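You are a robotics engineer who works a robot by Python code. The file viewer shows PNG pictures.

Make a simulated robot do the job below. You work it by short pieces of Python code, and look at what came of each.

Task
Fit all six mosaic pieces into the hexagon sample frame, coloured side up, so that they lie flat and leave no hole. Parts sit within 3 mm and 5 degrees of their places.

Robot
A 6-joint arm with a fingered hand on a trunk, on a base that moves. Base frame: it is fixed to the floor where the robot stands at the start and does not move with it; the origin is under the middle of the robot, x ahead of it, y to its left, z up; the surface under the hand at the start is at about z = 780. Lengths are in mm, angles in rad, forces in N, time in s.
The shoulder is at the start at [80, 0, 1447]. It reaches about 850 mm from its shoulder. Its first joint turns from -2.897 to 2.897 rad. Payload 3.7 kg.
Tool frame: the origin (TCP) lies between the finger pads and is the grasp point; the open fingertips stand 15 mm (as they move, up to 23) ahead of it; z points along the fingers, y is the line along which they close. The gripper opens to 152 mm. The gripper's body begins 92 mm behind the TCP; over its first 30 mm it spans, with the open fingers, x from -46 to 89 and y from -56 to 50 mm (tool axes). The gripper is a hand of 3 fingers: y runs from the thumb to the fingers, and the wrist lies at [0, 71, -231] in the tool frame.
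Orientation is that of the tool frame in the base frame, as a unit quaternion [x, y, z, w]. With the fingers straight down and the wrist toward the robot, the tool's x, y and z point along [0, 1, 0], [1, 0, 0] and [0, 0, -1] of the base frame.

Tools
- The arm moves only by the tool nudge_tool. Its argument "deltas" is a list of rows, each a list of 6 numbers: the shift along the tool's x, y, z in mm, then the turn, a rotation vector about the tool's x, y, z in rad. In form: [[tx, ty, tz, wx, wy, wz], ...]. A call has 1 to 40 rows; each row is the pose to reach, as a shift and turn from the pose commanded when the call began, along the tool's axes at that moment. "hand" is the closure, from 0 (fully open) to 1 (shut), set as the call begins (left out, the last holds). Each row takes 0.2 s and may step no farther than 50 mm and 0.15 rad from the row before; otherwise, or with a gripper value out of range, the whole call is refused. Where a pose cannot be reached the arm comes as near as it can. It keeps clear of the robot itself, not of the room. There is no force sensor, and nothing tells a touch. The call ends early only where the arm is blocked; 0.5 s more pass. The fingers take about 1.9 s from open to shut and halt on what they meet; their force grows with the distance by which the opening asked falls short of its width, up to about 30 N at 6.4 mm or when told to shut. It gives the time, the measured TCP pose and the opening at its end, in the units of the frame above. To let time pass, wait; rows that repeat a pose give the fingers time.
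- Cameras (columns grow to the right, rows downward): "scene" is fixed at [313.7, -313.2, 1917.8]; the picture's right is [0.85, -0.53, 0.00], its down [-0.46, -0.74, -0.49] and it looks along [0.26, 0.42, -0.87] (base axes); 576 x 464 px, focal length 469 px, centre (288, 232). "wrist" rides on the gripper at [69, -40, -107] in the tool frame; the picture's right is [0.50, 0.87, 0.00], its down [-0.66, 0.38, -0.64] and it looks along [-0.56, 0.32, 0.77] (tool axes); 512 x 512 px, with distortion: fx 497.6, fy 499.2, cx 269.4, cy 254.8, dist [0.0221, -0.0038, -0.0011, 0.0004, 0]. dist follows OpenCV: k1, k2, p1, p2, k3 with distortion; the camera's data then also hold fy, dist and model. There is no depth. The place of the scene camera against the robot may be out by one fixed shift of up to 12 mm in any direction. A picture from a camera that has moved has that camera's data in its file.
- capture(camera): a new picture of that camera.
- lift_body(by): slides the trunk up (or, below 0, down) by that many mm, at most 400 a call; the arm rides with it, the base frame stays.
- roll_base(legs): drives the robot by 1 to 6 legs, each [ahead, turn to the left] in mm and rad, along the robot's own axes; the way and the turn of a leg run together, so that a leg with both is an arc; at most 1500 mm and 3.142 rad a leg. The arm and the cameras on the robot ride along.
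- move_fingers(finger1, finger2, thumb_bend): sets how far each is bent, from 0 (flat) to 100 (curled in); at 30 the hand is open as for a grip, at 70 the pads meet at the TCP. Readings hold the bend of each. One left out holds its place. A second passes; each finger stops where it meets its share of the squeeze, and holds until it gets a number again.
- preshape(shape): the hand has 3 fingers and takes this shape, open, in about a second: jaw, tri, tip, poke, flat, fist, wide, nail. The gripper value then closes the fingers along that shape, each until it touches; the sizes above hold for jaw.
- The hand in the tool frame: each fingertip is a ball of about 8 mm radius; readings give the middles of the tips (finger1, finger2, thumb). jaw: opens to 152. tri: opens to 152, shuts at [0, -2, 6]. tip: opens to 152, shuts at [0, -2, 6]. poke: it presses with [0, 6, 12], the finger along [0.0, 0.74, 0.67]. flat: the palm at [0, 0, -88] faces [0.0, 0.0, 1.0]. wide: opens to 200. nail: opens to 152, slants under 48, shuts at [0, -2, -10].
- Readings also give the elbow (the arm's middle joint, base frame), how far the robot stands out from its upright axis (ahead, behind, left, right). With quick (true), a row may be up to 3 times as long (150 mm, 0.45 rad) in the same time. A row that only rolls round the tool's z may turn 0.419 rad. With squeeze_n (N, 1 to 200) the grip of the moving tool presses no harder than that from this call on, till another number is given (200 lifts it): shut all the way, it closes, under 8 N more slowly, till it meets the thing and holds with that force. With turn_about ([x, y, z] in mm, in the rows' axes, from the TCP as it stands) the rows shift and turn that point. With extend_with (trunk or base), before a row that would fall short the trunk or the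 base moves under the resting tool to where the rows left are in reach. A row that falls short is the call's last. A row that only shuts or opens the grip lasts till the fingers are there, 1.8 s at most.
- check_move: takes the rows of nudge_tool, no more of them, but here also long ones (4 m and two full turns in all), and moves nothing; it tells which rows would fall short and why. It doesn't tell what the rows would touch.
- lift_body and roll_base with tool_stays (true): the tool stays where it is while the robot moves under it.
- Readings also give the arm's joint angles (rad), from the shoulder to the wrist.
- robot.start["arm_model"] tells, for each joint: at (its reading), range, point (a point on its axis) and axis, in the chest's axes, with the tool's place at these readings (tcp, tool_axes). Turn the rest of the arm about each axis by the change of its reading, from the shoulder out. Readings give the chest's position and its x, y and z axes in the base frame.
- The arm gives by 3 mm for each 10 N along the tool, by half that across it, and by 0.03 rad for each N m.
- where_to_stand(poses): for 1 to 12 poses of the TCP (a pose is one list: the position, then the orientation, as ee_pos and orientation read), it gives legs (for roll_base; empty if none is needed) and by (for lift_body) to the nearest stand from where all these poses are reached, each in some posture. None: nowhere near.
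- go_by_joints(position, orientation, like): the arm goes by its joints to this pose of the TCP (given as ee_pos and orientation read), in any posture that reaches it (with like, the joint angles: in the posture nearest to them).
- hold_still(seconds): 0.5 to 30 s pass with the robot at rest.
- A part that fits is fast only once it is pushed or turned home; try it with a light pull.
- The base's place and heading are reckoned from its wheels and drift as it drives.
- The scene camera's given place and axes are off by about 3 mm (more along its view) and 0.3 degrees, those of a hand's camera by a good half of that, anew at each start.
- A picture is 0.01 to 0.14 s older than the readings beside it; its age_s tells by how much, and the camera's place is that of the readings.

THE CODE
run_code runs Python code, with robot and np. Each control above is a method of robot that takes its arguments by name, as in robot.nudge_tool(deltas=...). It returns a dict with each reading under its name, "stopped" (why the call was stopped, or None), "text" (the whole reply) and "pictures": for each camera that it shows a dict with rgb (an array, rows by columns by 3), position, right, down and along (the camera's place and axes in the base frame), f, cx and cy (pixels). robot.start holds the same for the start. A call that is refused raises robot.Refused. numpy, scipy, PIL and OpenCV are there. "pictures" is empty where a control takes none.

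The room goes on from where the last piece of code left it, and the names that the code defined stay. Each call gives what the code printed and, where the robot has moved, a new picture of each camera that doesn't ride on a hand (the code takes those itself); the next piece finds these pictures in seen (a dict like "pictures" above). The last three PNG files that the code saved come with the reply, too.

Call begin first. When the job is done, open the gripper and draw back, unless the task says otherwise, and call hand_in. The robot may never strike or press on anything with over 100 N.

Request:
begin()

```text
The code runs in /workdir/runs/start0.
time: 0.0
ee_pos: [523.0, -117.6, 921.6]
orientation: [0.707, 0.707, 0.0, 0.0]
gripper_width: 151.9
shape: jaw
bend: [30.0, 30.0, 30.0]
fingertips: [[72.1, 41.9, 6.0], [-72.8, 41.8, 5.7], [-0.3, -83.8, 5.9]]
joint angles: [0.225, 0.857, 0.0, 0.471, -0.159, -2.011, -0.243]
elbow: [356.1, -62.8, 1248.9]
trunk travel left (down, up): [-807.0, 33.0]
robot x, y, heading: [-1.2, -1.4, -0.001]
stands out: [650.0, 268.0, 304.0, 304.0]
chest position: [-0.8, 1.3, 1447.4]
chest axes: [[1.0, 0.0, 0.0], [0.0, 1.0, 0.0], [0.0, 0.0, 1.0]]
at 0 s; pictures: scene
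```

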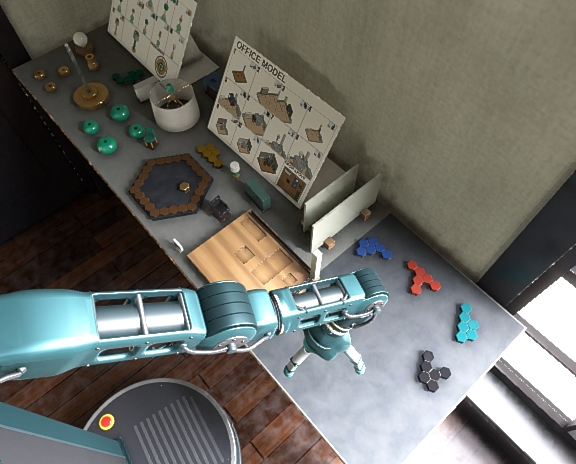

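```python
from PIL import Image
import cv2, json
print({k:v for k,v in robot.start.items() if k not in ('pictures',)})
s=robot.capture(camera='scene')
print(s['pictures']['scene'].keys())
sc=s['pictures']['scene']
print({k:v for k,v in sc.items() if k!='rgb'})
im=Image.fromarray(sc['rgb'])
im.resize((576*2,464*2),Image.LANCZOS).save('scene2.png')
im.crop((60,20,300,240)).resize((1200,1100),Image.LANCZOS).save('crop1.png')
w=robot.capture(camera='wrist')
wp=w['pictures']['wrist']
print({k:v for k,v in wp.items() if k!='rgb'})
Image.fromarray(wp['rgb']).resize((1024,1024),Image.LANCZOS).save('wrist.png')
```

```text
{'stopped': None, 'text': 'time: 0.0\nee_pos: [523.0, -117.6, 921.6]\norientation: [0.707, 0.707, 0.0, 0.0]\ngripper_width: 151.9\nshape: jaw\nbend: [30.0, 30.0, 30.0]\nfingertips: [[72.1, 41.9, 6.0], [-72.8, 41.8, 5.7], [-0.3, -83.8, 5.9]]\njoint angles: [0.225, 0.857, 0.0, 0.471, -0.159, -2.011, -0.243]\nelbow: [356.1, -62.8, 1248.9]\ntrunk travel left (down, up): [-807.0, 33.0]\nrobot x, y, heading: [-1.2, -1.4, -0.001]\nstands out: [650.0, 268.0, 304.0, 304.0]\nchest position: [-0.8, 1.3, 1447.4]\nchest axes: [[1.0, 0.0, 0.0], [0.0, 1.0, 0.0], [0.0, 0.0, 1.0]]', 'time': 0.0, 'ee_pos': [523.0, -117.6, 921.6], 'orientation': [0.707, 0.707, 0.0, 0.0], 'gripper_width': 151.9, 'shape': 'jaw', 'bend': [30.0, 30.0, 30.0], 'fingertips': [[72.1, 41.9, 6.0], [-72.8, 41.8, 5.7], [-0.3, -83.8, 5.9]], 'joint angles': [0.225, 0.857, 0.0, 0.471, -0.159, -2.011, -0.243], 'elbow': [356.1, -62.8, 1248.9], 'trunk travel left (down, up)': [-807.0, 33.0], 'robot x, y, heading': [-1.2, -1.4, -0.001], 'stands out': [650.0, 268.0, 304.0, 304.0], 'chest position': [-0.8, 1.3, 1447.4], 'chest axes': [[1.0, 0.0, 0.0], [0.0, 1.0, 0.0], [0.0, 0.0, 1.0]], 'arm_model': {'at': [0.22567,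 0.85748, 0.0, 0.47194, -0.1597, -2.0101, -0.24243], 'range': [[-2.86234, 2.86234], [-1.15192, 2.16421], [0.0, 0.0], [0.03491, 2.56563], [-2.86234, 2.86234], [-2.00713, 0.95993], [-3.00197, 3.00197]], 'point': [[79.9, 0.1, 98.3], [79.9, 0.1, 0.1], [155.4, -17.3, -66.9], [353.9, -62.9, -196.7], [424.9, -79.2, -250.8], [593.4, -117.9, -293.3], [548.4, -117.9, -346.9]], 'axis': [[0.0, 0.0, -1.0], [-0.2238, -0.9746, 0.0], [0.0, 0.0, 0.0], [-0.2238, -0.9746, 0.0], [0.9464, -0.2174, -0.239], [-0.184, -0.9707, 0.1544], [-0.6428, 0.0, -0.766]], 'slides': [False, False, False, False, False, False, False], 'tcp': [522.6, -117.9, -523.9], 'tool_axes': [[0.0001, 1.0, -0.0001], [1.0, -0.0001, 0.0], [0.0, -0.0001, -1.0]]}}
dict_keys(['position', 'right', 'down', 'along', 'f', 'cx', 'cy', 'age_s', 'rgb'])
{'position': array([ 313.7, -313.2, 1917.8]), 'right': array([ 0.8484, -0.5293,  0.    ]), 'down': array([-0.4614, -0.7396, -0.4901]), 'along': array([ 0.2594,  0.4158, -0.8717]), 'f': 469.1, 'cx': 288.0, 'cy': 232.0, 'age_s': 0.022}
{'position': array([ 484.1,  -48.7, 1029.8]), 'right': array([ 8.659e-01,  5.004e-01, -6.000e-04]), 'down': array([ 0.3836, -0.663 ,  0.6429]), 'along': array([ 0.3213, -0.5569, -0.7659]), 'f': 497.6, 'cx': 269.4, 'cy': 254.8, 'fy': 499.2, 'dist': array([ 0.0221, -0.0038, -0.0011,  0.0004,  0.    ]), 'model': 'radial', 'age_s': 0.034}
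at 0 s; pictures: scene2.png, crop1.png, wrist.png
```

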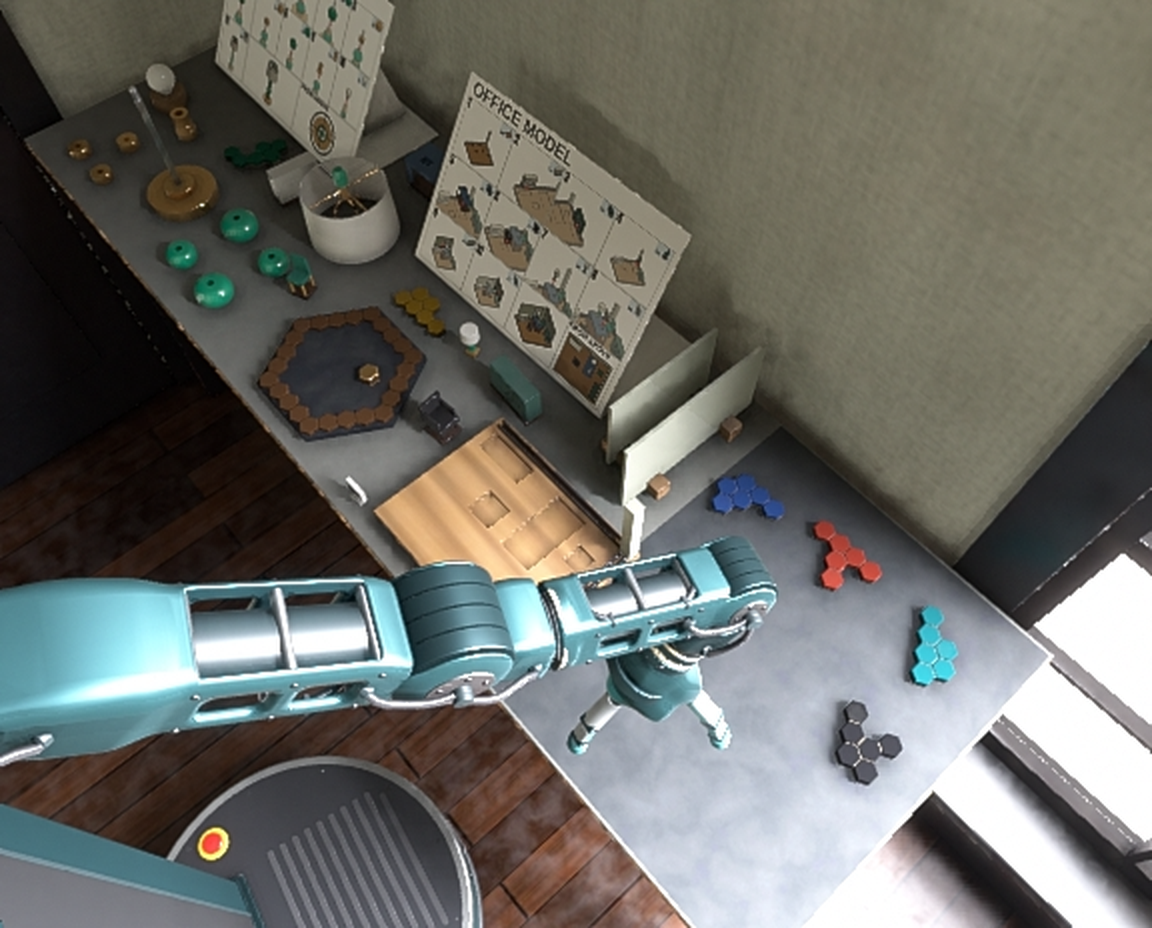

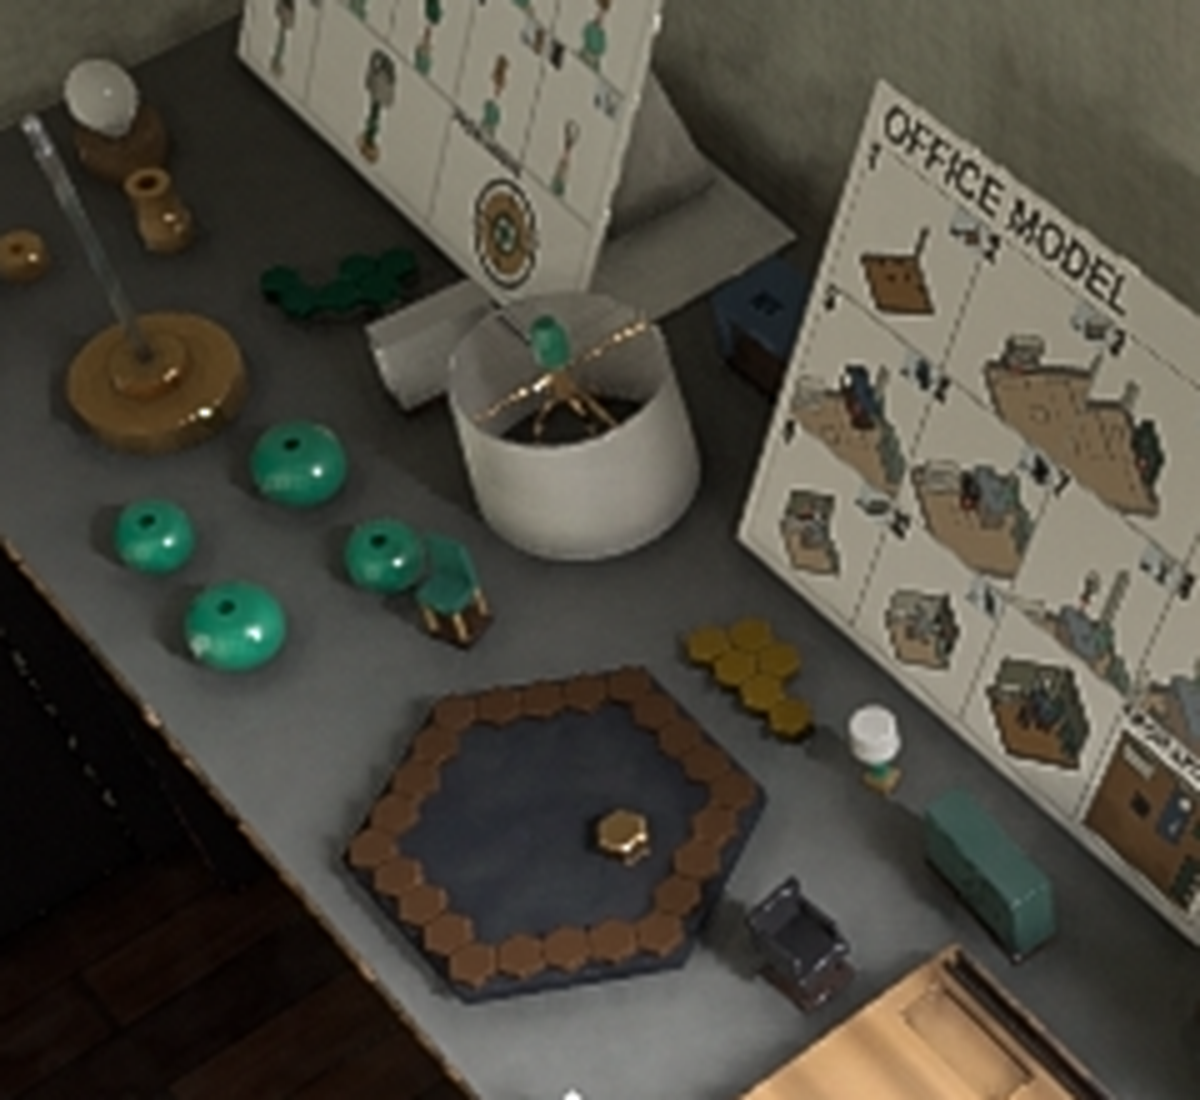

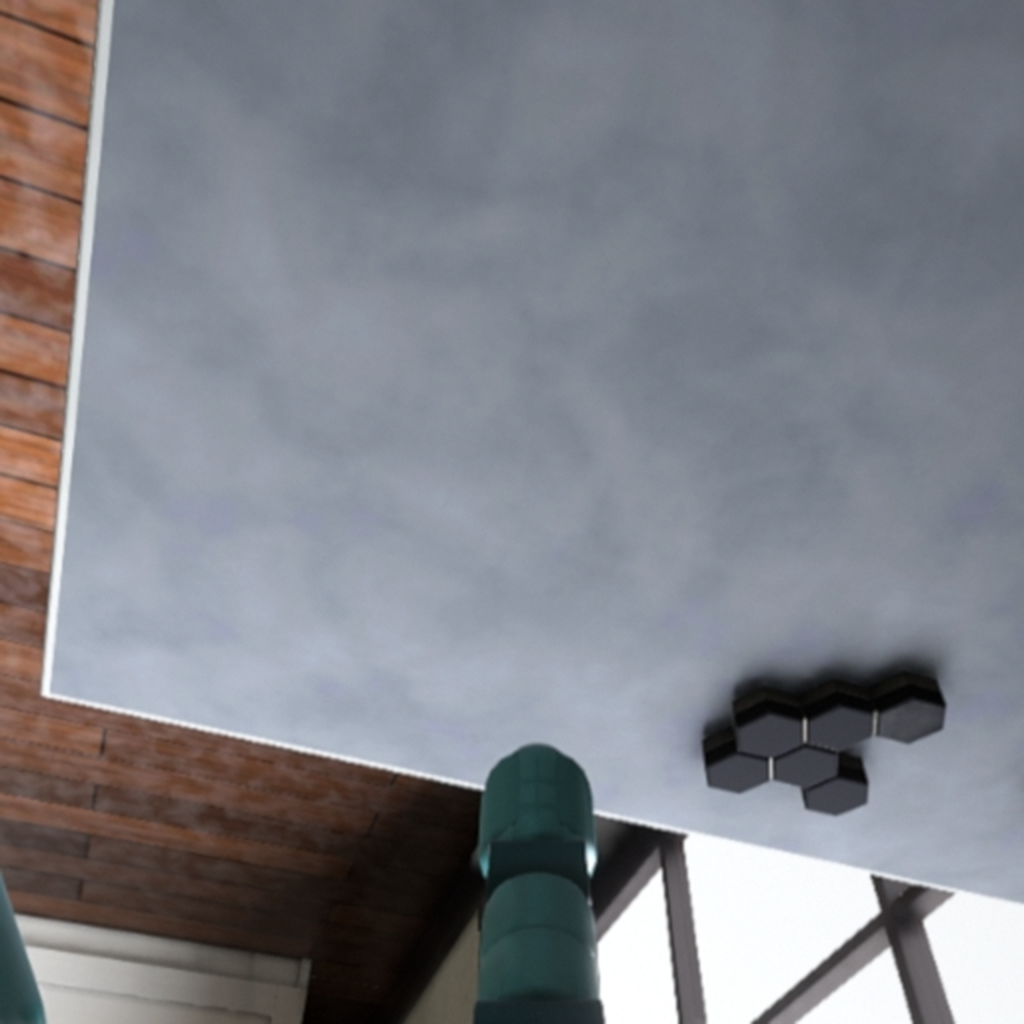

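```python
from scipy.spatial.transform import Rotation as Rot
def cam_ray(c,u,v):
    u=np.asarray(u,float);v=np.asarray(v,float)
    fy=c.get('fy',c['f'])
    if 'dist' in c:
        K=np.array([[c['f'],0,c['cx']],[0,fy,c['cy']],[0,0,1.]])
        p=cv2.undistortPoints(np.stack([u.ravel(),v.ravel()],1).reshape(-1,1,2),K,np.array(c['dist'])).reshape(-1,2)
        x=p[:,0].reshape(u.shape);y=p[:,1].reshape(u.shape)
    else:
        x=(u-c['cx'])/c['f'];y=(v-c['cy'])/fy
    return x[...,None]*np.array(c['right'])+y[...,None]*np.array(c['down'])+np.array(c['along'])
def bp(c,u,v,z):
    d=cam_ray(c,u,v);p=np.array(c['position'])
    t=(z-p[2])/d[...,2]
    return p+d*t[...,None]
def proj(c,P):
    P=np.asarray(P,float)-np.array(c['position'])
    X=P@np.array(c['right']);Y=P@np.array(c['down']);Z=P@np.array(c['along'])
    x=X/Z;y=Y/Z
    if 'dist' in c:
        k1,k2,p1,p2,k3=c['dist'];r2=x*x+y*y
        g=1+k1*r2+k2*r2*r2+k3*r2**3
        x,y=x*g+2*p1*x*y+p2*(r2+2*x*x),y*g+p1*(r2+2*y*y)+2*p2*x*y
    return np.stack([c['f']*x+c['cx'],c.get('fy',c['f'])*y+c['cy']],-1)
def ortho(c,x0,x1,y0,y1,z,s=4,interp=cv2.INTER_CUBIC):
    # top view: image up = +x, image left = +y
    xs=x1-(np.arange(int((x1-x0)*s))+.5)/s; ys=y1-(np.arange(int((y1-y0)*s))+.5)/s
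    X,Y=np.meshgrid(xs,ys,indexing='ij')
    uv=proj(c,np.stack([X,Y,np.full_like(X,z)],-1)).astype(np.float32)
    return cv2.remap(c['rgb'],uv[...,0],uv[...,1],interp)
for n,(u,v) in dict(black=(433,372),cyan=(467,323),red=(422,277),blue=(373,249),yellow=(210,155),green=(128,77),frame=(171,186),gold=(185,187),c1=(524,329),c2=(13,69),e1=(250,350),e2=(190,282),c3=(390,213)).items():
    print(n,bp(sc,u,v,790).round(0))
o=ortho(sc,250,950,-500,1300,788,s=0.9)
Image.fromarray(o).save('o.png')
```

```text
black [ 739. -278.  790.]
cyan [ 890. -231.  790.]
red [875. -75. 790.]
blue [816.  58. 790.]
yellow [590. 578. 790.]
green [ 508. 1023.  790.]
frame [441. 536. 790.]
gold [474. 511. 790.]
c1 [ 998. -317.  790.]
c2 [ 189. 1268.  790.]
e1 [398.  -4. 790.]
e2 [354. 233. 790.]
c3 [926. 125. 790.]
at 0 s; pictures: o.png
```

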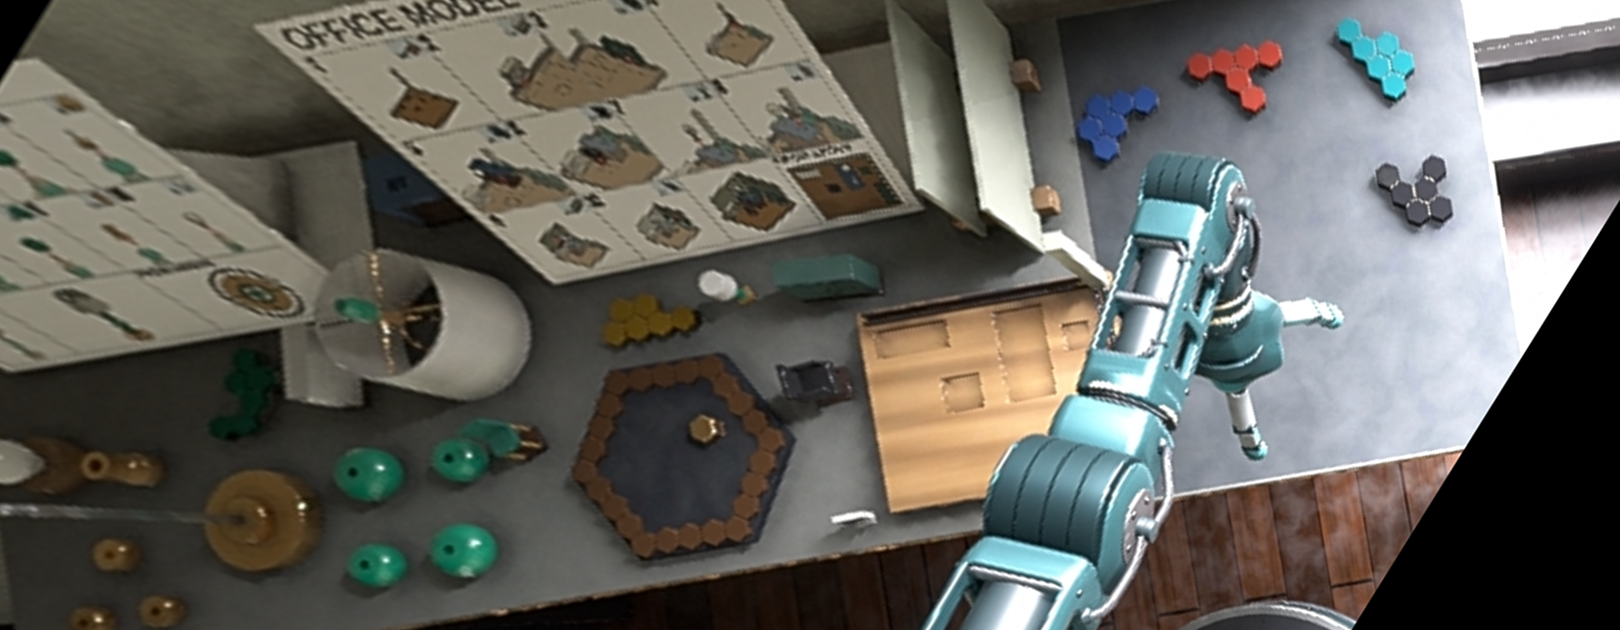

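```python
import time
AM=robot.start['arm_model']
at=np.array(AM['at']);rng=np.array(AM['range']);PT=np.array(AM['point']);AX=np.array(AM['axis'])
T0p=np.array(AM['tcp']);T0R=np.array(AM['tool_axes']).T
U,_,Vt=np.linalg.svd(T0R);T0R=U@Vt
JI=[0,1,3,4,5,6]
def rotm(a,t):
    a=a/np.linalg.norm(a);K=np.array([[0,-a[2],a[1]],[a[2],0,-a[0]],[-a[1],a[0],0]])
    return np.eye(3)+np.sin(t)*K+(1-np.cos(t))*K@K
def fk(q,full=False):
    R=np.eye(3);p=np.zeros(3);pts=[];axs=[]
    for j in JI:
        pts.append(R@PT[j]+p);axs.append(R@AX[j]/np.linalg.norm(AX[j]))
        Rj=rotm(AX[j],q[j]-at[j]);pj=PT[j]-Rj@PT[j]
        p=R@pj+p;R=R@Rj
    if full: return R@T0p+p,R@T0R,np.array(pts),np.array(axs)
    return R@T0p+p,R@T0R
def ik(p,R,q0,it=60,lim=True):
    q=np.array(q0,float)
    for i in range(it):
        pp,RR,pts,axs=fk(q,True)
        e=np.r_[p-pp,200*Rot.from_matrix(R@RR.T).as_rotvec()]
        if np.linalg.norm(e)<0.05:break
        J=np.vstack([np.cross(axs,pp-pts).T,200*axs.T])
        dq=np.linalg.solve(J.T@J+25*np.eye(6),J.T@e)
        m=np.abs(dq).max()
        if m>0.3:dq*=0.3/m
        q[JI]+=dq
        if lim:q=np.clip(q,rng[:,0],rng[:,1])
    return q,np.linalg.norm(e)
def Rdown(psi):
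    # psi: azimuth (deg) of tool y in the base frame
    a=np.radians(psi);y=np.array([np.cos(a),np.sin(a),0]);z=np.array([0,0,-1.]);return np.stack([np.cross(y,z),y,z],1)
print(Rdown(0))
def margin(q): return min((q-rng[:,0])[JI].min(),(rng[:,1]-q)[JI].min())
# yaw range as function of reach and height below the chest
for dz in (-660,-560,-460,-360,-260):
  for r in (350,450,550,650,750,850):
    ok=[]
    q0=None
    for seed in ([0,0.8,0,0.8,0,-1.6,0],[0,0.0,0,1.2,0,-1.0,0],[0,1.2,0,0.8,0,-1.8,0]):
        q,e=ik(np.array([r,0,dz]),Rdown(0),np.array(seed,float),200)
        if e<0.5:q0=q;break
    if q0 is None: print(dz,r,'none',q.round(2),round(e));continue
    q=q0.copy();mx=0
    for psi in range(5,200,5):
        q,e=ik(np.array([r,0,dz]),Rdown(psi),q)
        if e>0.5:break
        mx=psi
    print(dz,r,q0.round(2),'max yaw',mx)
```

```text
[[-0.  1.  0.]
 [ 1.  0.  0.]
 [ 0.  0. -1.]]
-660 350 none [ 0.    0.18  0.    1.13 -0.   -2.01 -0.  ] 2
-660 450 none [ 0.    0.61  0.    0.43 -0.   -1.73 -0.  ] 9
-660 550 none [-0.    0.83  0.    0.16 -0.   -1.64 -0.  ] 79
-660 650 none [-0.    0.88  0.    0.2  -0.   -1.66 -0.  ] 144
-660 750 none [-0.    0.94  0.    0.2  -0.   -1.67 -0.  ] 216
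-660 850 none [-0.    0.99  0.    0.2  -0.   -1.66 -0.  ] 291
-560 350 none [ 0.    0.13  0.    1.73 -0.   -2.01 -0.  ] 173
-560 450 none [-0.    0.45  0.    1.16 -0.   -2.01 -0.  ] 92
-560 550 none [-0.    0.85  0.    0.41 -0.   -1.94 -0.  ] 25
-560 650 none [-0.    1.    0.    0.2  -0.   -1.82 -0.  ] 100
-560 750 none [-0.    1.05  0.    0.2  -0.   -1.81 -0.  ] 175
-560 850 none [-0.    1.1   0.    0.2  -0.   -1.78 -0.  ] 253
-460 350 none [-0.57  0.45  0.    2.16 -1.47 -2.01 -1.  ] 454
-460 450 none [-0.13  0.49  0.    2.07 -0.28 -2.01 -0.19] 393
-460 550 none [-0.    0.84  0.    0.8  -0.   -2.01 -0.  ] 106
-460 650 none [-0.    1.08  0.    0.33 -0.   -2.01 -0.  ] 56
-460 750 none [-0.    1.18  0.    0.2  -0.   -1.85 -0.  ] 126
-460 850 none [-0.    1.21  0.    0.2  -0.   -1.85 -0.  ] 212
-360 350 none [-0.25  0.8   0.    1.57 -2.11 -2.01 -1.93] 396
-360 450 none [-0.35  0.85  0.    1.68 -1.35 -2.01 -1.07] 412
-360 550 none [-0.03  0.9   0.    1.55 -0.07 -2.01 -0.06] 356
-360 650 none [-0.    1.24  0.    0.34 -0.   -2.01 -0.  ] 47
-360 750 none [-0.    1.32  0.    0.2  -0.   -1.87 -0.  ] 97
-360 850 none [-0.    1.34  0.    0.2  -0.   -1.86 -0.  ] 173
-260 350 none [-0.01  1.3   0.    0.33  0.01  0.89  0.02] 860
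-260 450 none [ 0.08  1.35  0.    0.33 -2.86 -1.91  2.96] 575
-260 550 none [ 0.08  1.34  0.    0.33 -2.86 -1.89  2.96] 572
-260 650 none [-0.    1.39  0.    0.38 -0.   -2.01 -0.  ] 90
-260 750 none [-0.    1.48  0.    0.2  -0.   -1.89 -0.  ] 111
-260 850 none [-0.    1.47  0.    0.2  -0.   -1.86 -0.  ] 156
at 0 s; pictures: none, as the robot has not moved
```

```python
rs=np.random.RandomState(0)
def ik_all(p,R,n=12):
    sols=[]
    for i in range(n):
        s=rng[:,0]+rs.rand(7)*(rng[:,1]-rng[:,0]); s[0]=-np.arctan2(p[1],p[0]-80); s[1]=rs.uniform(0,1.2); s[3]=rs.uniform(0.5,1.8)
        q,e=ik(p,R,s,50)
        if e<0.3 and not any(np.abs(q-x).max()<0.05 for x in sols): sols.append(q)
    return sols
t=time.time()
for dz in (-600,-500,-400,-300):
  for r in (450,550,650,750):
    row=''
    for psi in range(0,181,20):
        so=ik_all(np.array([r,0,dz]),Rdown(psi),8)
        row+=' %5s'%('-' if not so else '%.2f'%max(margin(q) for q in so))
    print(dz,r,row)
print(time.time()-t)
for psi in (60,90,120,150,180):
    print(psi,[q.round(2) for q in ik_all(np.array([600,0,-400]),Rdown(psi),30)])
```

```text
-600 450      -     -  0.01  0.11  0.26  0.45  0.66  0.82  0.39     -
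-600 550      -     -     -     -     -  0.65  0.82  0.88  0.41     -
-600 650      -     -     -     -     -     -     -     -     -     -
-600 750      -     -     -     -     -     -     -     -     -     -
-500 450      -     -     -     -     -  0.16  0.36  0.54  0.27     -
-500 550      -     -     -  0.03  0.16  0.32  0.50  0.66  0.28     -
-500 650      -     -     -     -     -     -  0.47  0.76  0.35     -
-500 750      -     -     -     -     -     -     -     -     -     -
-400 450      -     -     -     -     -     -  0.07  0.21  0.16     -
-400 550      -     -     -     -     -  0.07  0.23  0.36  0.19     -
-400 650      -     -     -     -     -  0.36  0.48  0.60  0.24     -
-400 750      -     -     -     -     -     -     -     -     -     -
-300 450      -     -     -     -     -     -     -     -     -     -
-300 550      -     -     -     -     -     -  0.00  0.10  0.10     -
-300 650      -     -     -     -  0.03  0.14  0.26  0.36  0.17     -
-300 750      -     -     -     -     -     -     -     -     -     -
14.910200834274292
60 []
90 [array([-0.14,  0.78,  0.  ,  1.11, -0.74, -1.9 , -1.68])]
120 [array([-0.13,  0.66,  0.  ,  1.35, -0.64, -1.67, -2.15])]
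150 [array([-0.08,  0.57,  0.  ,  1.51, -0.37, -1.49, -2.62])]
180 []
at 0 s; pictures: none, as the robot has not moved
```

```python
class S: pass
st=S(); LOG=[]
def upd(r):
    st.r=r
    st.p=np.array(r['ee_pos'],float); st.R=Rot.from_quat(r['orientation']).as_matrix()
    st.q=np.array(r['joint angles'],float); st.cp=np.array(r['chest position'],float)
    h=r['robot x, y, heading']; st.base=np.array(h,float)
    st.cR=np.array(r['chest axes'],float).T
    U,_,Vt=np.linalg.svd(st.cR); st.cR=U@Vt
    st.tips=np.array(r['fingertips'],float)
    if r.get('stopped'): print('STOPPED:',r['stopped'])
    return r
def show():
    y=st.R[:,1]
    print('t',st.r['time'],'p',st.p,'psi %.1f'%np.degrees(np.arctan2(y[1],y[0])),'z',st.R[:,2].round(3),'q',st.q,'chest',st.cp,'base',st.base,'w',st.r['gripper_width'],'bend',st.r['bend'])
upd(robot.start)
def to_chest(p,R): return st.cR.T@(np.array(p,float)-st.cp), st.cR.T@R
def fkw(q):
    p,R=fk(q);return st.cR@p+st.cp, st.cR@R
def rel(p0,R0,p,R): return np.r_[R0.T@(p-p0),Rot.from_matrix(R0.T@R).as_rotvec()]
def solve(p,R,near=None):
    pc,Rc=to_chest(p,R)
    q,e=ik(pc,Rc,st.q if near is None else near,100)
    if e<0.5: return q
    so=ik_all(pc,Rc,20)
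    if not so: return None
    return max(so,key=margin)
def jpath(q0,q1,smm=30,srad=0.11):
    for n in range(1,200):
        P=[fkw(q0+(q1-q0)*i/n) for i in range(n+1)]
        if all(np.linalg.norm(P[i+1][0]-P[i][0])<smm and Rot.from_matrix(P[i][1].T@P[i+1][1]).magnitude()<srad for i in range(n)): return P
HP=np.array([[73,42,14],[-73,42,14],[0,-84,14],[69,-40,-107],[0,0,-120],[0,71,-231]],float)
def pinfo(P):
    A=np.array([[p+R@h for h in HP] for p,R in P]).reshape(-1,3)
    print('n',len(P)-1,'min',A.min(0).round(),'max',A.max(0).round())
def run_path(P,**kw):
    # P: list of model poses beginning with the present one; run as relative rows
    i=0
    while i<len(P)-1:
        j=min(i+40,len(P)-1)
        rows=[rel(*P[i],*P[k]).tolist() for k in range(i+1,j+1)]
        r=upd(robot.nudge_tool(deltas=rows,**kw))
        if r.get('stopped'): return False
        i=j
    return True
def lpath(p,R,smm=25,srad=0.1,p0=None,R0=None):
    p0=st.p if p0 is None else p0;R0=st.R if R0 is None else R0
    p=np.array(p,float);rv=Rot.from_matrix(R0.T@R).as_rotvec()
    n=int(max(1,np.ceil(np.linalg.norm(p-p0)/smm),np.ceil(np.linalg.norm(rv)/srad)))
    return [(p0+(p-p0)*i/n,R0@Rot.from_rotvec(rv*i/n).as_matrix()) for i in range(n+1)]
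def check_path(P,q0=None):
    q=st.q.copy() if q0 is None else q0.copy();mm=9
    for p,R in P[1:]:
        q,e=ik(*to_chest(p,R),q)
        if e>0.5: return -1,q
        mm=min(mm,margin(q))
    return mm,q
def movel(p,R=None,smm=25,srad=0.1,force=False,**kw):
    R=st.R if R is None else R
    P=lpath(p,R,smm,srad)
    m,q=check_path(P)
    if m<0.005 and not force: raise Exception('unreachable on line, q=%s'%q.round(2))
    return run_path(P,**kw)
PICS={}
def snap(name,cam='wrist',save=True,scale=2):
    r=upd(robot.capture(camera=cam));c=dict(r['pictures'][cam]);c['p']=st.p.copy();c['R']=st.R.copy();c['q']=st.q.copy();c['tips']=st.tips.copy();c['base']=st.base.copy();c['cp']=st.cp.copy()
    PICS[name]=c
    if save:
        im=Image.fromarray(c['rgb']);im.resize((im.width*scale,im.height*scale),Image.BICUBIC).save(name+'.png')
    return c
q1=solve([560,-170,980],Rdown(100));print(q1)
q0=np.clip(st.q,rng[:,0],rng[:,1])
P=jpath(q0,q1);pinfo(P)
rows=[rel(*P[0],*x).tolist() for x in P[1:]]
print(robot.check_move(deltas=rows)['text'])
for tgt in ([875,-75,790],[441,536,800],[508,1023,790]):
    for psi in (140,-140):
        try:
            r=robot.where_to_stand(poses=[list(tgt)+Rot.from_matrix(Rdown(psi)).as_quat().tolist()]);print(tgt,psi,r['text'])
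        except Exception as e: print(e)
```

```text
[ 0.21349409  0.58227384  0.          1.23143175 -0.63830938 -1.51896223
 -2.02266018]
n 17 min [ 438. -253.  897.] max [ 661.  -29. 1211.]
every row is in reach
fingertips at the last pose, as now bent (base frame): [[482.0, -143.0, 974.0], [625.0, -118.0, 974.0], [575.0, -255.0, 974.0]]
[875, -75, 790] 140 legs: [[300.0, 0.0]]
by: -300.0
[875, -75, 790] -140 legs: [[300.0, 0.0]]
by: -300.0
[441, 536, 800] 140 legs: [[0.0, 1.25], [237.2, 0.0], [0.0, -1.25]]
by: -200.0
[441, 536, 800] -140 legs: [[0.0, 1.107], [167.7, 0.0], [0.0, -1.107]]
by: -200.0
[508, 1023, 790] 140 legs: [[0.0, 1.279], [783.0, 0.0], [0.0, -1.279]]
by: -100.0
[508, 1023, 790] -140 legs: [[0.0, 1.211], [640.8, 0.0], [0.0, -1.211]]
by: -200.0
at 0 s; pictures: scene
```

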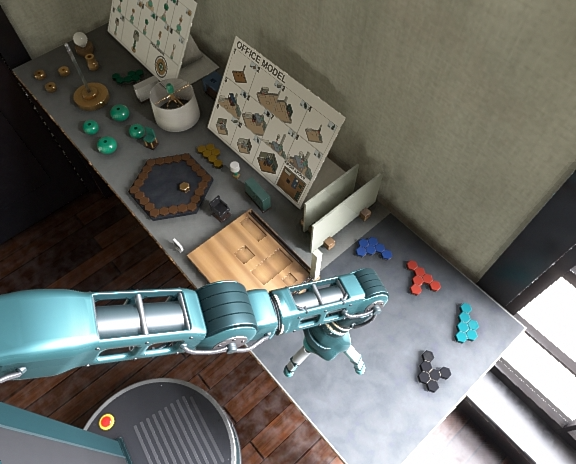

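```python
run_path(P);show()
c=snap('w1')
```

```text
t 3.9 p [ 559.4 -173.6  980.3] psi 100.1 z [-0.004  0.002 -1.   ] q [ 0.216  0.583  0.     1.234 -0.637 -1.524 -2.03 ] chest [-1.1000e+00  1.3000e+00  1.4474e+03] base [-1.2e+00 -1.4e+00 -1.0e-03] w 151.9 bend [30.0, 30.0, 30.0]
Traceback (most recent call last):
  File "code6", line 3, in <module>
    c=snap('w1')
  File "code5", line 67, in snap
    r=upd(robot.capture(camera=cam));c=dict(r['pictures'][cam]);c['p']=st.p.copy();c['R']=st.R.copy();c['q']=st.q.copy();c['tips']=st.tips.copy();c['base']=st.base.copy();c['cp']=st.cp.copy()
  File "code5", line 6, in upd
    st.p=np.array(r['ee_pos'],float); st.R=Rot.from_quat(r['orientation']).as_matrix()
                  ~^^^^^^^^^^
KeyError: 'ee_pos'
at 4 s; pictures: scene
```

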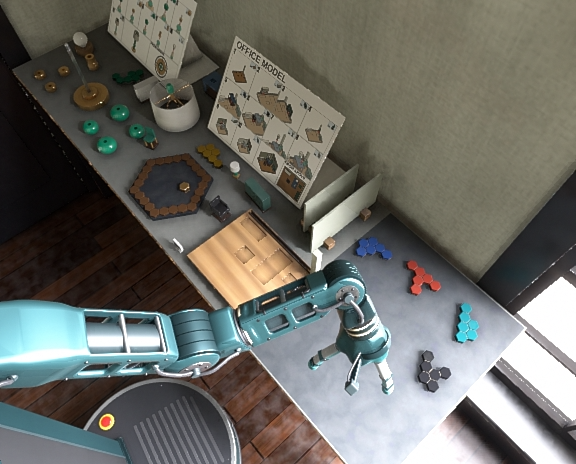

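```python
np.set_printoptions(suppress=True,linewidth=200,precision=3)
def snap(name,cam='wrist',save=True,scale=2):
    r=robot.capture(camera=cam);c=dict(r['pictures'][cam]);c['p']=st.p.copy();c['R']=st.R.copy();c['q']=st.q.copy();c['tips']=st.tips.copy();c['base']=st.base.copy();c['cp']=st.cp.copy()
    PICS[name]=c;st.cap=r
    if save:
        im=Image.fromarray(c['rgb']);im.resize((im.width*scale,im.height*scale),Image.BICUBIC).save(name+'.png')
    return c
c=snap('w1');print(st.cap['text'],st.cap.keys())
def camR(c): return np.stack([c['right'],c['down'],c['along']],1)
print(st.R.T@(c['position']-st.p)); print(st.R.T@camR(c))
R0=Rot.from_quat(robot.start['orientation']).as_matrix()
print(R0.T@(wp['position']-np.array(robot.start['ee_pos'])));print(R0.T@camR(wp))
```

```text
taken dict_keys(['stopped', 'text', 'taken', 'pictures'])
[  69.037  -38.311 -108.028]
[[ 0.499 -0.663 -0.558]
 [ 0.867  0.382  0.321]
 [ 0.    -0.644  0.765]]
[  68.9  -38.9 -108.2]
[[ 0.5   -0.663 -0.557]
 [ 0.866  0.384  0.321]
 [ 0.001 -0.643  0.766]]
at 4 s; pictures: w1.png
```

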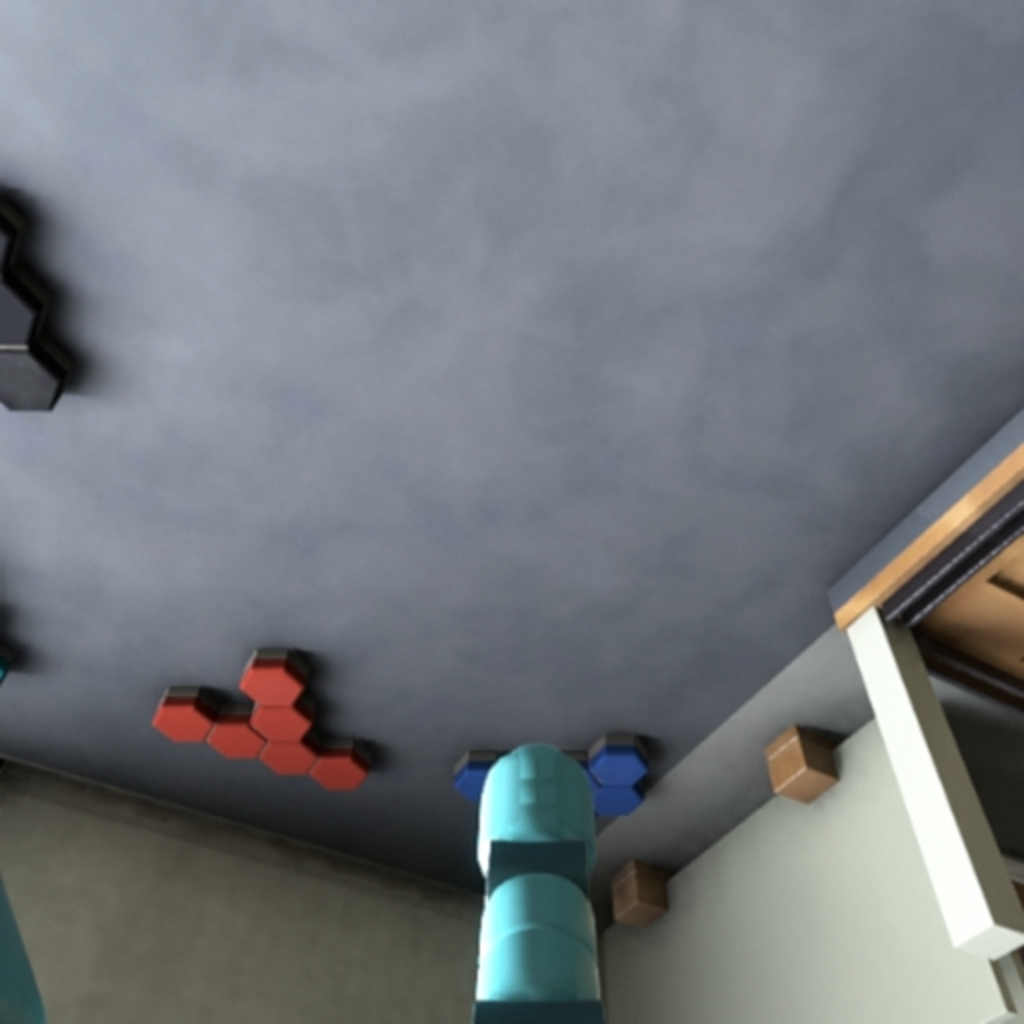

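```python
CP=np.array([69,-38.6,-108.1]);CR=np.array([[0.5,-0.6634,-0.5567],[0.866,0.383,0.3214],[0,-0.6428,0.766]]);U,_,Vt=np.linalg.svd(CR);CR=U@Vt
def movej(q1,**kw):
    P=jpath(np.clip(st.q,rng[:,0],rng[:,1]),q1);pinfo(P);return run_path(P,**kw)
q1=solve([230,-430,950],Rdown(92));print(q1,margin(q1))
movej(q1);show()
c=snap('u1')
```

```text
[ 1.18   0.289  0.     1.607 -0.24  -1.238 -2.784] 0.2174975376102659
n 15 min [ 156. -514.  935.] max [ 623. -101. 1212.]
t 7.5 p [ 233.2 -430.9  949.1] psi 91.9 z [ 0.004 -0.002 -1.   ] q [ 1.176  0.286  0.     1.607 -0.241 -1.236 -2.777] chest [  -0.5    1.3 1447.4] base [-1.2   -1.4   -0.001] w 151.9 bend [30.0, 30.0, 30.0]
at 8 s; pictures: scene, u1.png
```

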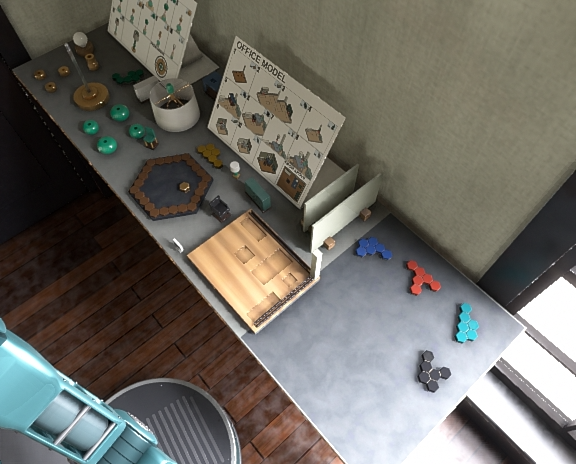

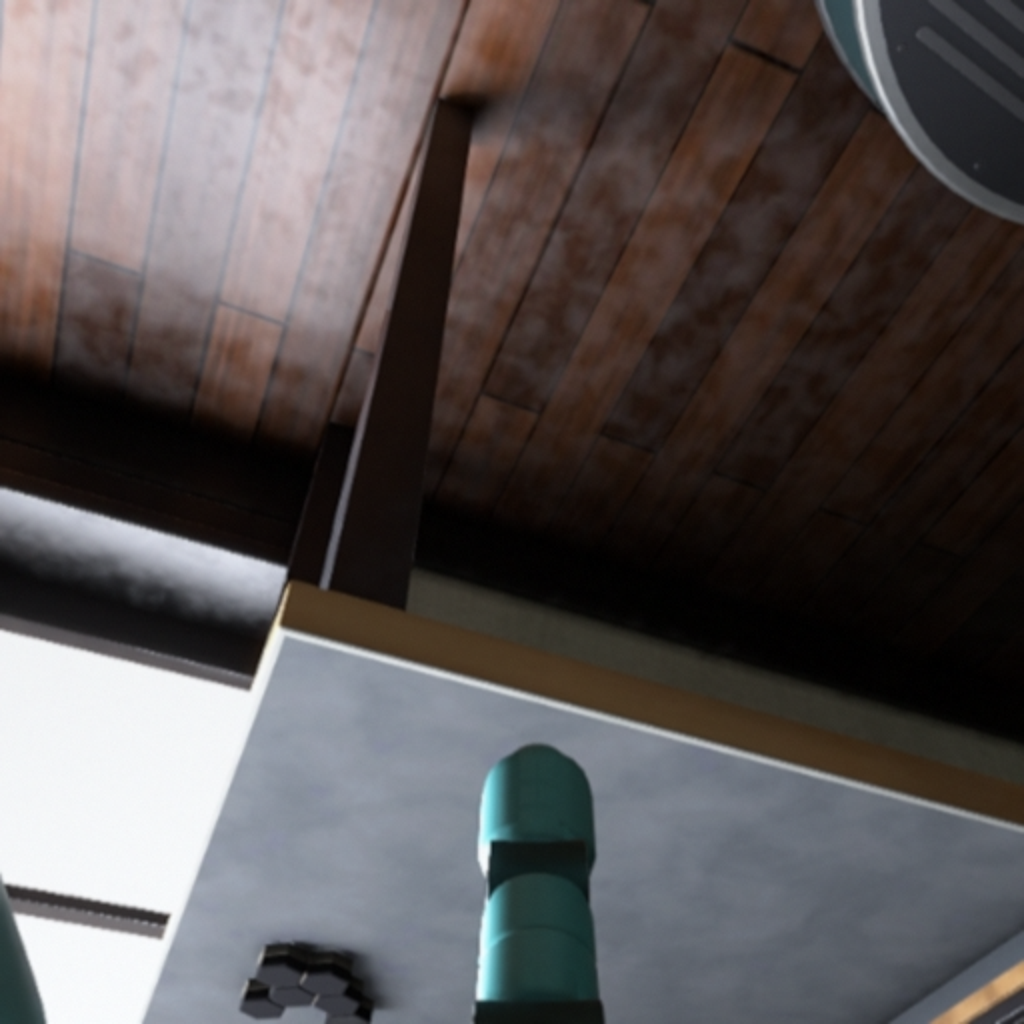

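```python
def cam_pose(cpos,tgt,roll):
    a=np.array(tgt,float)-np.array(cpos,float);a/=np.linalg.norm(a)
    ref=np.array([0,0,1.]) if abs(a[2])<0.98 else np.array([1.,0,0])
    d=ref-a*(ref@a);d/=np.linalg.norm(d)
    d=rotm(a,np.radians(roll))@d;r=np.cross(d,a)
    Rc=np.stack([r,d,a],1);R=Rc@CR.T
    return np.array(cpos,float)-R@CP,R
def look_opts(cpos,tgt,rolls=range(-180,180,15),verbose=True):
    out=[]
    for ro in rolls:
        p,R=cam_pose(cpos,tgt,ro);pc,Rc=to_chest(p,R)
        seeds=[st.q.copy()]+[np.array([-np.arctan2(pc[1],pc[0]-80),0.6,0,1.3,a,-1.2,b]) for a,b in((0,-2),(0,2),(0,0))]
        so=[]
        for s in seeds:
            q,e=ik(pc,Rc,s,50)
            if e<0.3 and not any(np.abs(q-x).max()<0.05 for x in so):so.append(q)
        for q in so: out.append((ro,q,margin(q),np.abs(q-st.q).max(),p,R))
    if verbose:
        for o in out: print(o[0],o[1].round(2),'m %.2f d %.2f'%(o[2],o[3]),o[4].round(),o[5][:,2].round(2))
    return out
print('leg',bp(c,230,52,0).round(), 'corner',bp(c,141,315,780).round(),'edge',bp(c,511,414,780).round())
o=look_opts([200,-470,930],[420,350,250],range(-45,46,15))
```

```text
leg [ 505. -361.    0.] corner [ 474. -404.  780.] edge [412. -40. 780.]
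-45 [ 1.64  0.49  0.    0.55  1.25 -1.43  1.38] m 0.52 d 4.16 [ 233. -374.  842.] [ 0.52  0.19 -0.83]
-30 [ 1.56  0.32  0.    0.99  1.07 -1.27  1.79] m 0.73 d 4.57 [ 231. -375.  841.] [ 0.38  0.16 -0.91]
-15 [ 1.46  0.26  0.    1.18  0.8  -1.15  2.14] m 0.86 d 4.92 [ 229. -375.  840.] [ 0.22  0.16 -0.96]
0 [ 1.34  0.26  0.    1.24  0.49 -1.09  2.51] m 0.50 d 5.28 [ 227. -375.  839.] [ 0.05  0.19 -0.98]
15 [ 1.24  0.32  0.    1.18  0.17 -1.1   2.85] m 0.16 d 5.62 [ 224. -374.  840.] [-0.11  0.25 -0.96]
45 [ 1.09  0.63  0.    0.58 -0.32 -1.11 -2.84] m 0.16 d 1.02 [ 221. -372.  841.] [-0.36  0.42 -0.83]
at 8 s; pictures: none, as the robot has not moved
```

```python
o=look_opts([170,-500,960],[450,330,250],[35,40,45],verbose=True)
oo=min(o,key=lambda x:x[3]-x[2])
movej(oo[1]);show()
c=snap('u2',save=False)
g=(255*(c['rgb']/255.)**0.5).astype(np.uint8)
Image.fromarray(g).resize((1024,1024),Image.BICUBIC).save('u2.png')
```

```text
40 [ 1.19  0.59  0.    0.79 -0.24 -1.21 -2.98] m 0.02 d 0.81 [ 197. -405.  870.] [-0.3   0.4  -0.86]
45 [ 1.17  0.68  0.    0.61 -0.31 -1.18 -2.88] m 0.12 d 1.00 [ 196. -404.  870.] [-0.33  0.44 -0.84]
n 6 min [ 118. -513.  819.] max [ 304. -343. 1180.]
t 9.2 p [ 195.6 -406.7  871. ] psi 99.6 z [-0.302  0.401 -0.865] q [ 1.189  0.592  0.     0.799 -0.239 -1.21  -2.99 ] chest [  -0.8    0.8 1447.4] base [-1.2   -1.4   -0.001] w 151.9 bend [30.0, 30.0, 30.0]
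at 9 s; pictures: scene, u2.png
```

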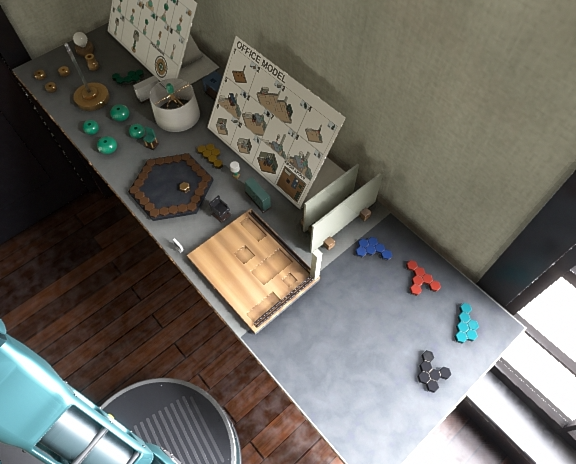

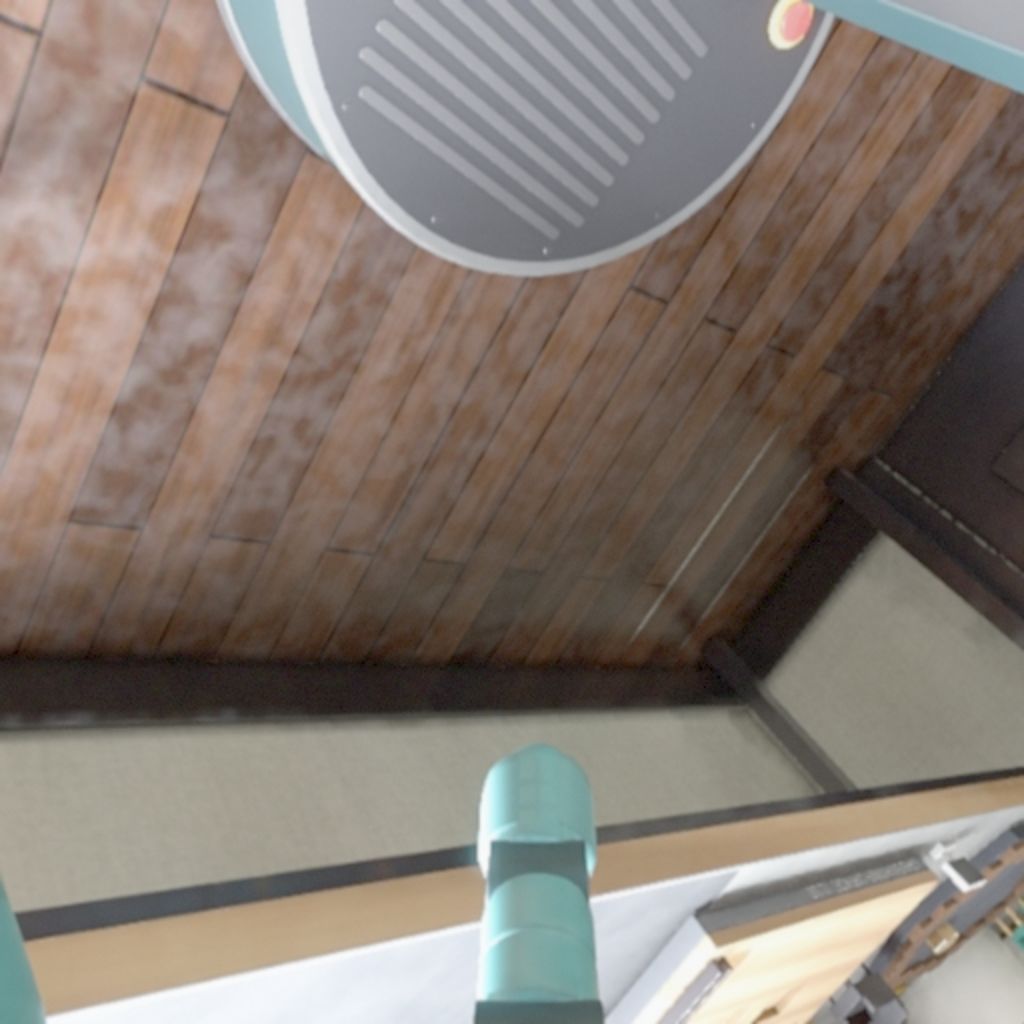

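```python
def tri(obs):
    A=np.zeros((3,3));b=np.zeros(3)
    for c,(u,v) in obs:
        d=cam_ray(c,u,v);d/=np.linalg.norm(d);M=np.eye(3)-np.outer(d,d);A+=M;b+=M@np.array(c['position'])
    X=np.linalg.solve(A,b);return X
X=tri([(sc,(106.5,422)),(PICS['u2'],(396,10))]);print('estop',X)
for uv in [(123,438),(129,463),(85,430),(150,379),(240,445),(200,390)]: print(uv,bp(sc,*uv,X[2]-15).round())
print('legs',bp(PICS['u2'],415,241,0).round(),bp(PICS['u2'],352,326,0).round(), 'left wall',bp(PICS['u2'],437,228,0).round(),bp(PICS['u2'],511,132,0).round(),'back wall',bp(PICS['u2'],100,329,0).round())
s2=seen['scene']
Image.fromarray(s2['rgb']).crop((0,264,300,464)).resize((1200,800),Image.BICUBIC).save('b.png')
Image.fromarray(ortho(s2,250,1000,-450,1300,785,s=0.9)).save('o.png')
```

```text
estop [-78.772 186.658 253.099]
(123, 438) [-60. 115. 238.]
(129, 463) [-72.  35. 238.]
(85, 430) [-157.  205.  238.]
(150, 379) [ 93. 243. 238.]
(240, 445) [ 257. -107.  238.]
(200, 390) [224. 118. 238.]
legs [ 272. 1258.    0.] [ 709. 1331.    0.] left wall [ 183. 1322.    0.] [-237. 1260.    0.] back wall [935. 259.   0.]
at 9 s; pictures: b.png, o.png
```

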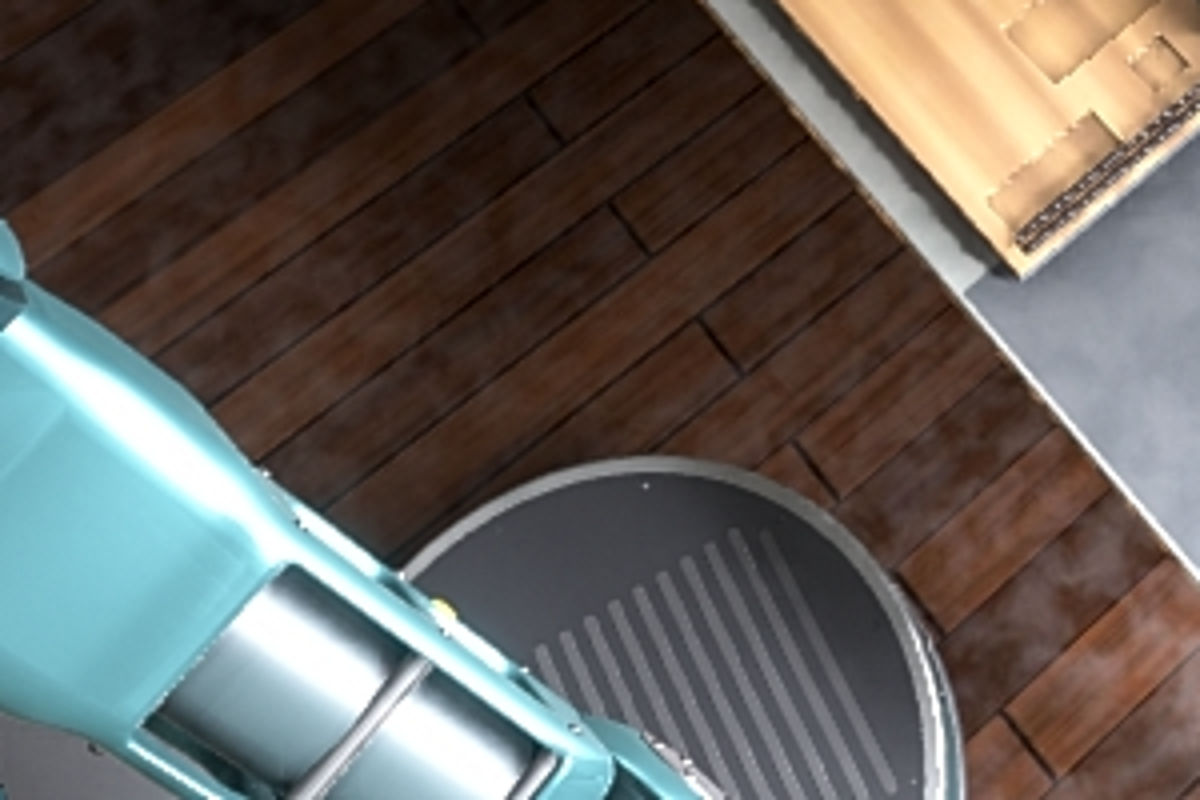

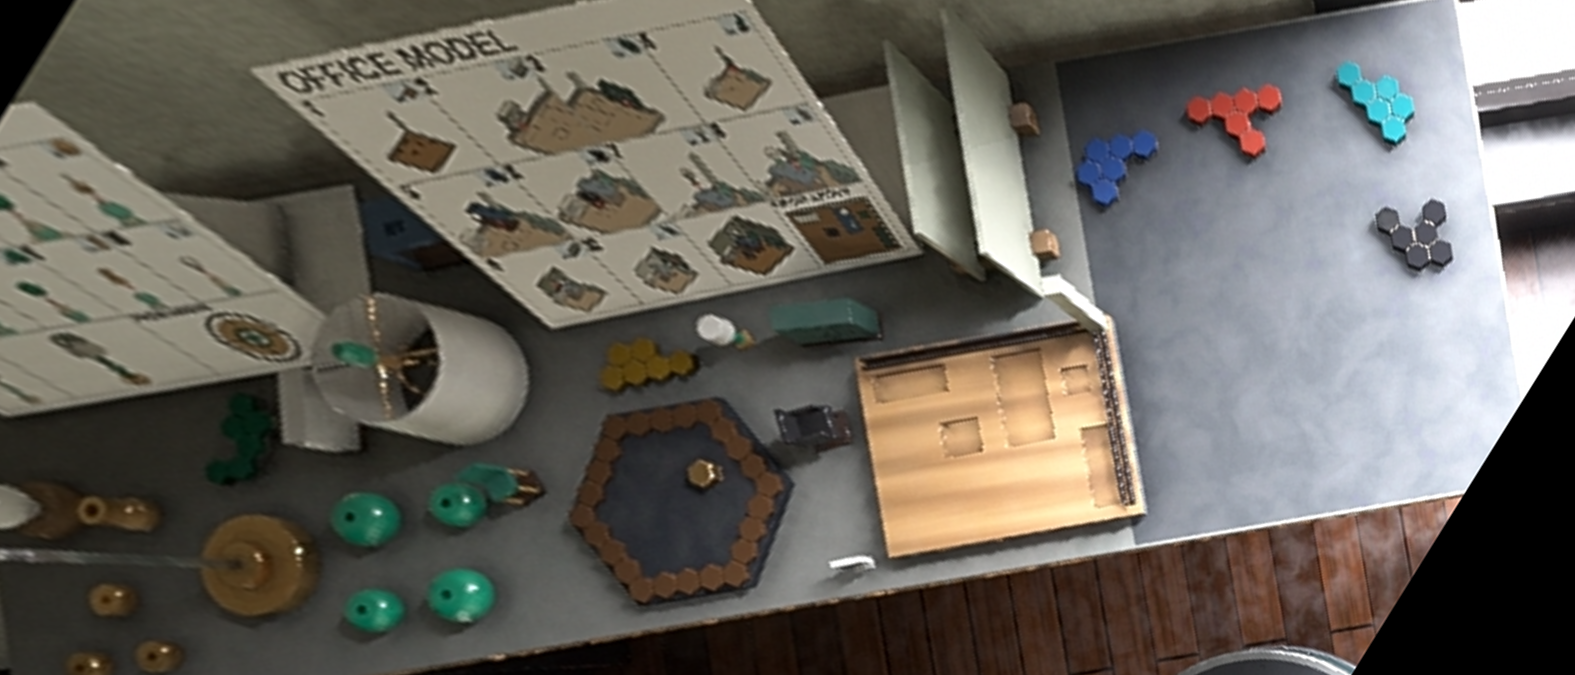

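```python
q1=solve([230,-430,1000],Rdown(80));print(q1,margin(q1));movej(q1)
q1=solve([560,-170,1000],Rdown(115));print(q1,margin(q1));movej(q1);show()
upd(robot.roll_base(legs=[[260,0]]));show();print(st.r['text'])
c=snap('w2')
```

```text
[ 1.146  0.347  0.     1.715 -0.373 -1.463 -2.618] 0.38428674763525184
n 7 min [ 116. -515.  820.] max [ 309. -343. 1231.]
[ 0.233  0.541  0.     1.383 -0.532 -1.461 -2.308] 0.5456850415654944
n 16 min [ 155. -512.  984.] max [ 608. -101. 1231.]
t 14.7 p [ 563.1 -172.2 1000.3] psi 114.7 z [-0.002 -0.002 -1.   ] q [ 0.234  0.545  0.     1.377 -0.534 -1.463 -2.306] chest [   1.4    1.1 1446.2] base [-1.2   -1.4   -0.001] w 151.9 bend [30.0, 30.0, 30.0]
t 17.1 p [ 820.  -175.3  999.4] psi 115.3 z [-0.     0.002 -1.   ] q [ 0.236  0.543  0.     1.379 -0.527 -1.456 -2.314] chest [ 259.3   -2.1 1445.7] base [260.      0.2    -0.003] w 151.9 bend [30.0, 30.0, 30.0]
time: 17.1
ee_pos: [820.0, -175.3, 999.4]
orientation: [-0.219, 0.976, 0.001, 0.0]
gripper_width: 151.9
shape: jaw
bend: [30.0, 30.0, 30.0]
fingertips: [[72.1, 41.9, 6.0], [-72.8, 41.8, 5.7], [-0.3, -83.8, 5.9]]
joint angles: [0.236, 0.543, 0.0, 1.379, -0.527, -1.456, -2.314]
elbow: [538.4, -50.4, 1171.3]
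trunk travel left (down, up): [-807.0, 33.0]
robot x, y, heading: [260.0, 0.2, -0.003]
stands out: [622.0, 268.0, 304.0, 304.0]
chest position: [259.3, -2.1, 1445.7]
chest axes: [[1.0, -0.002, -0.0003], [0.002, 1.0, 0.0001], [0.0003, -0.0001, 1.0]]
at 17 s; pictures: scene, w2.png
```

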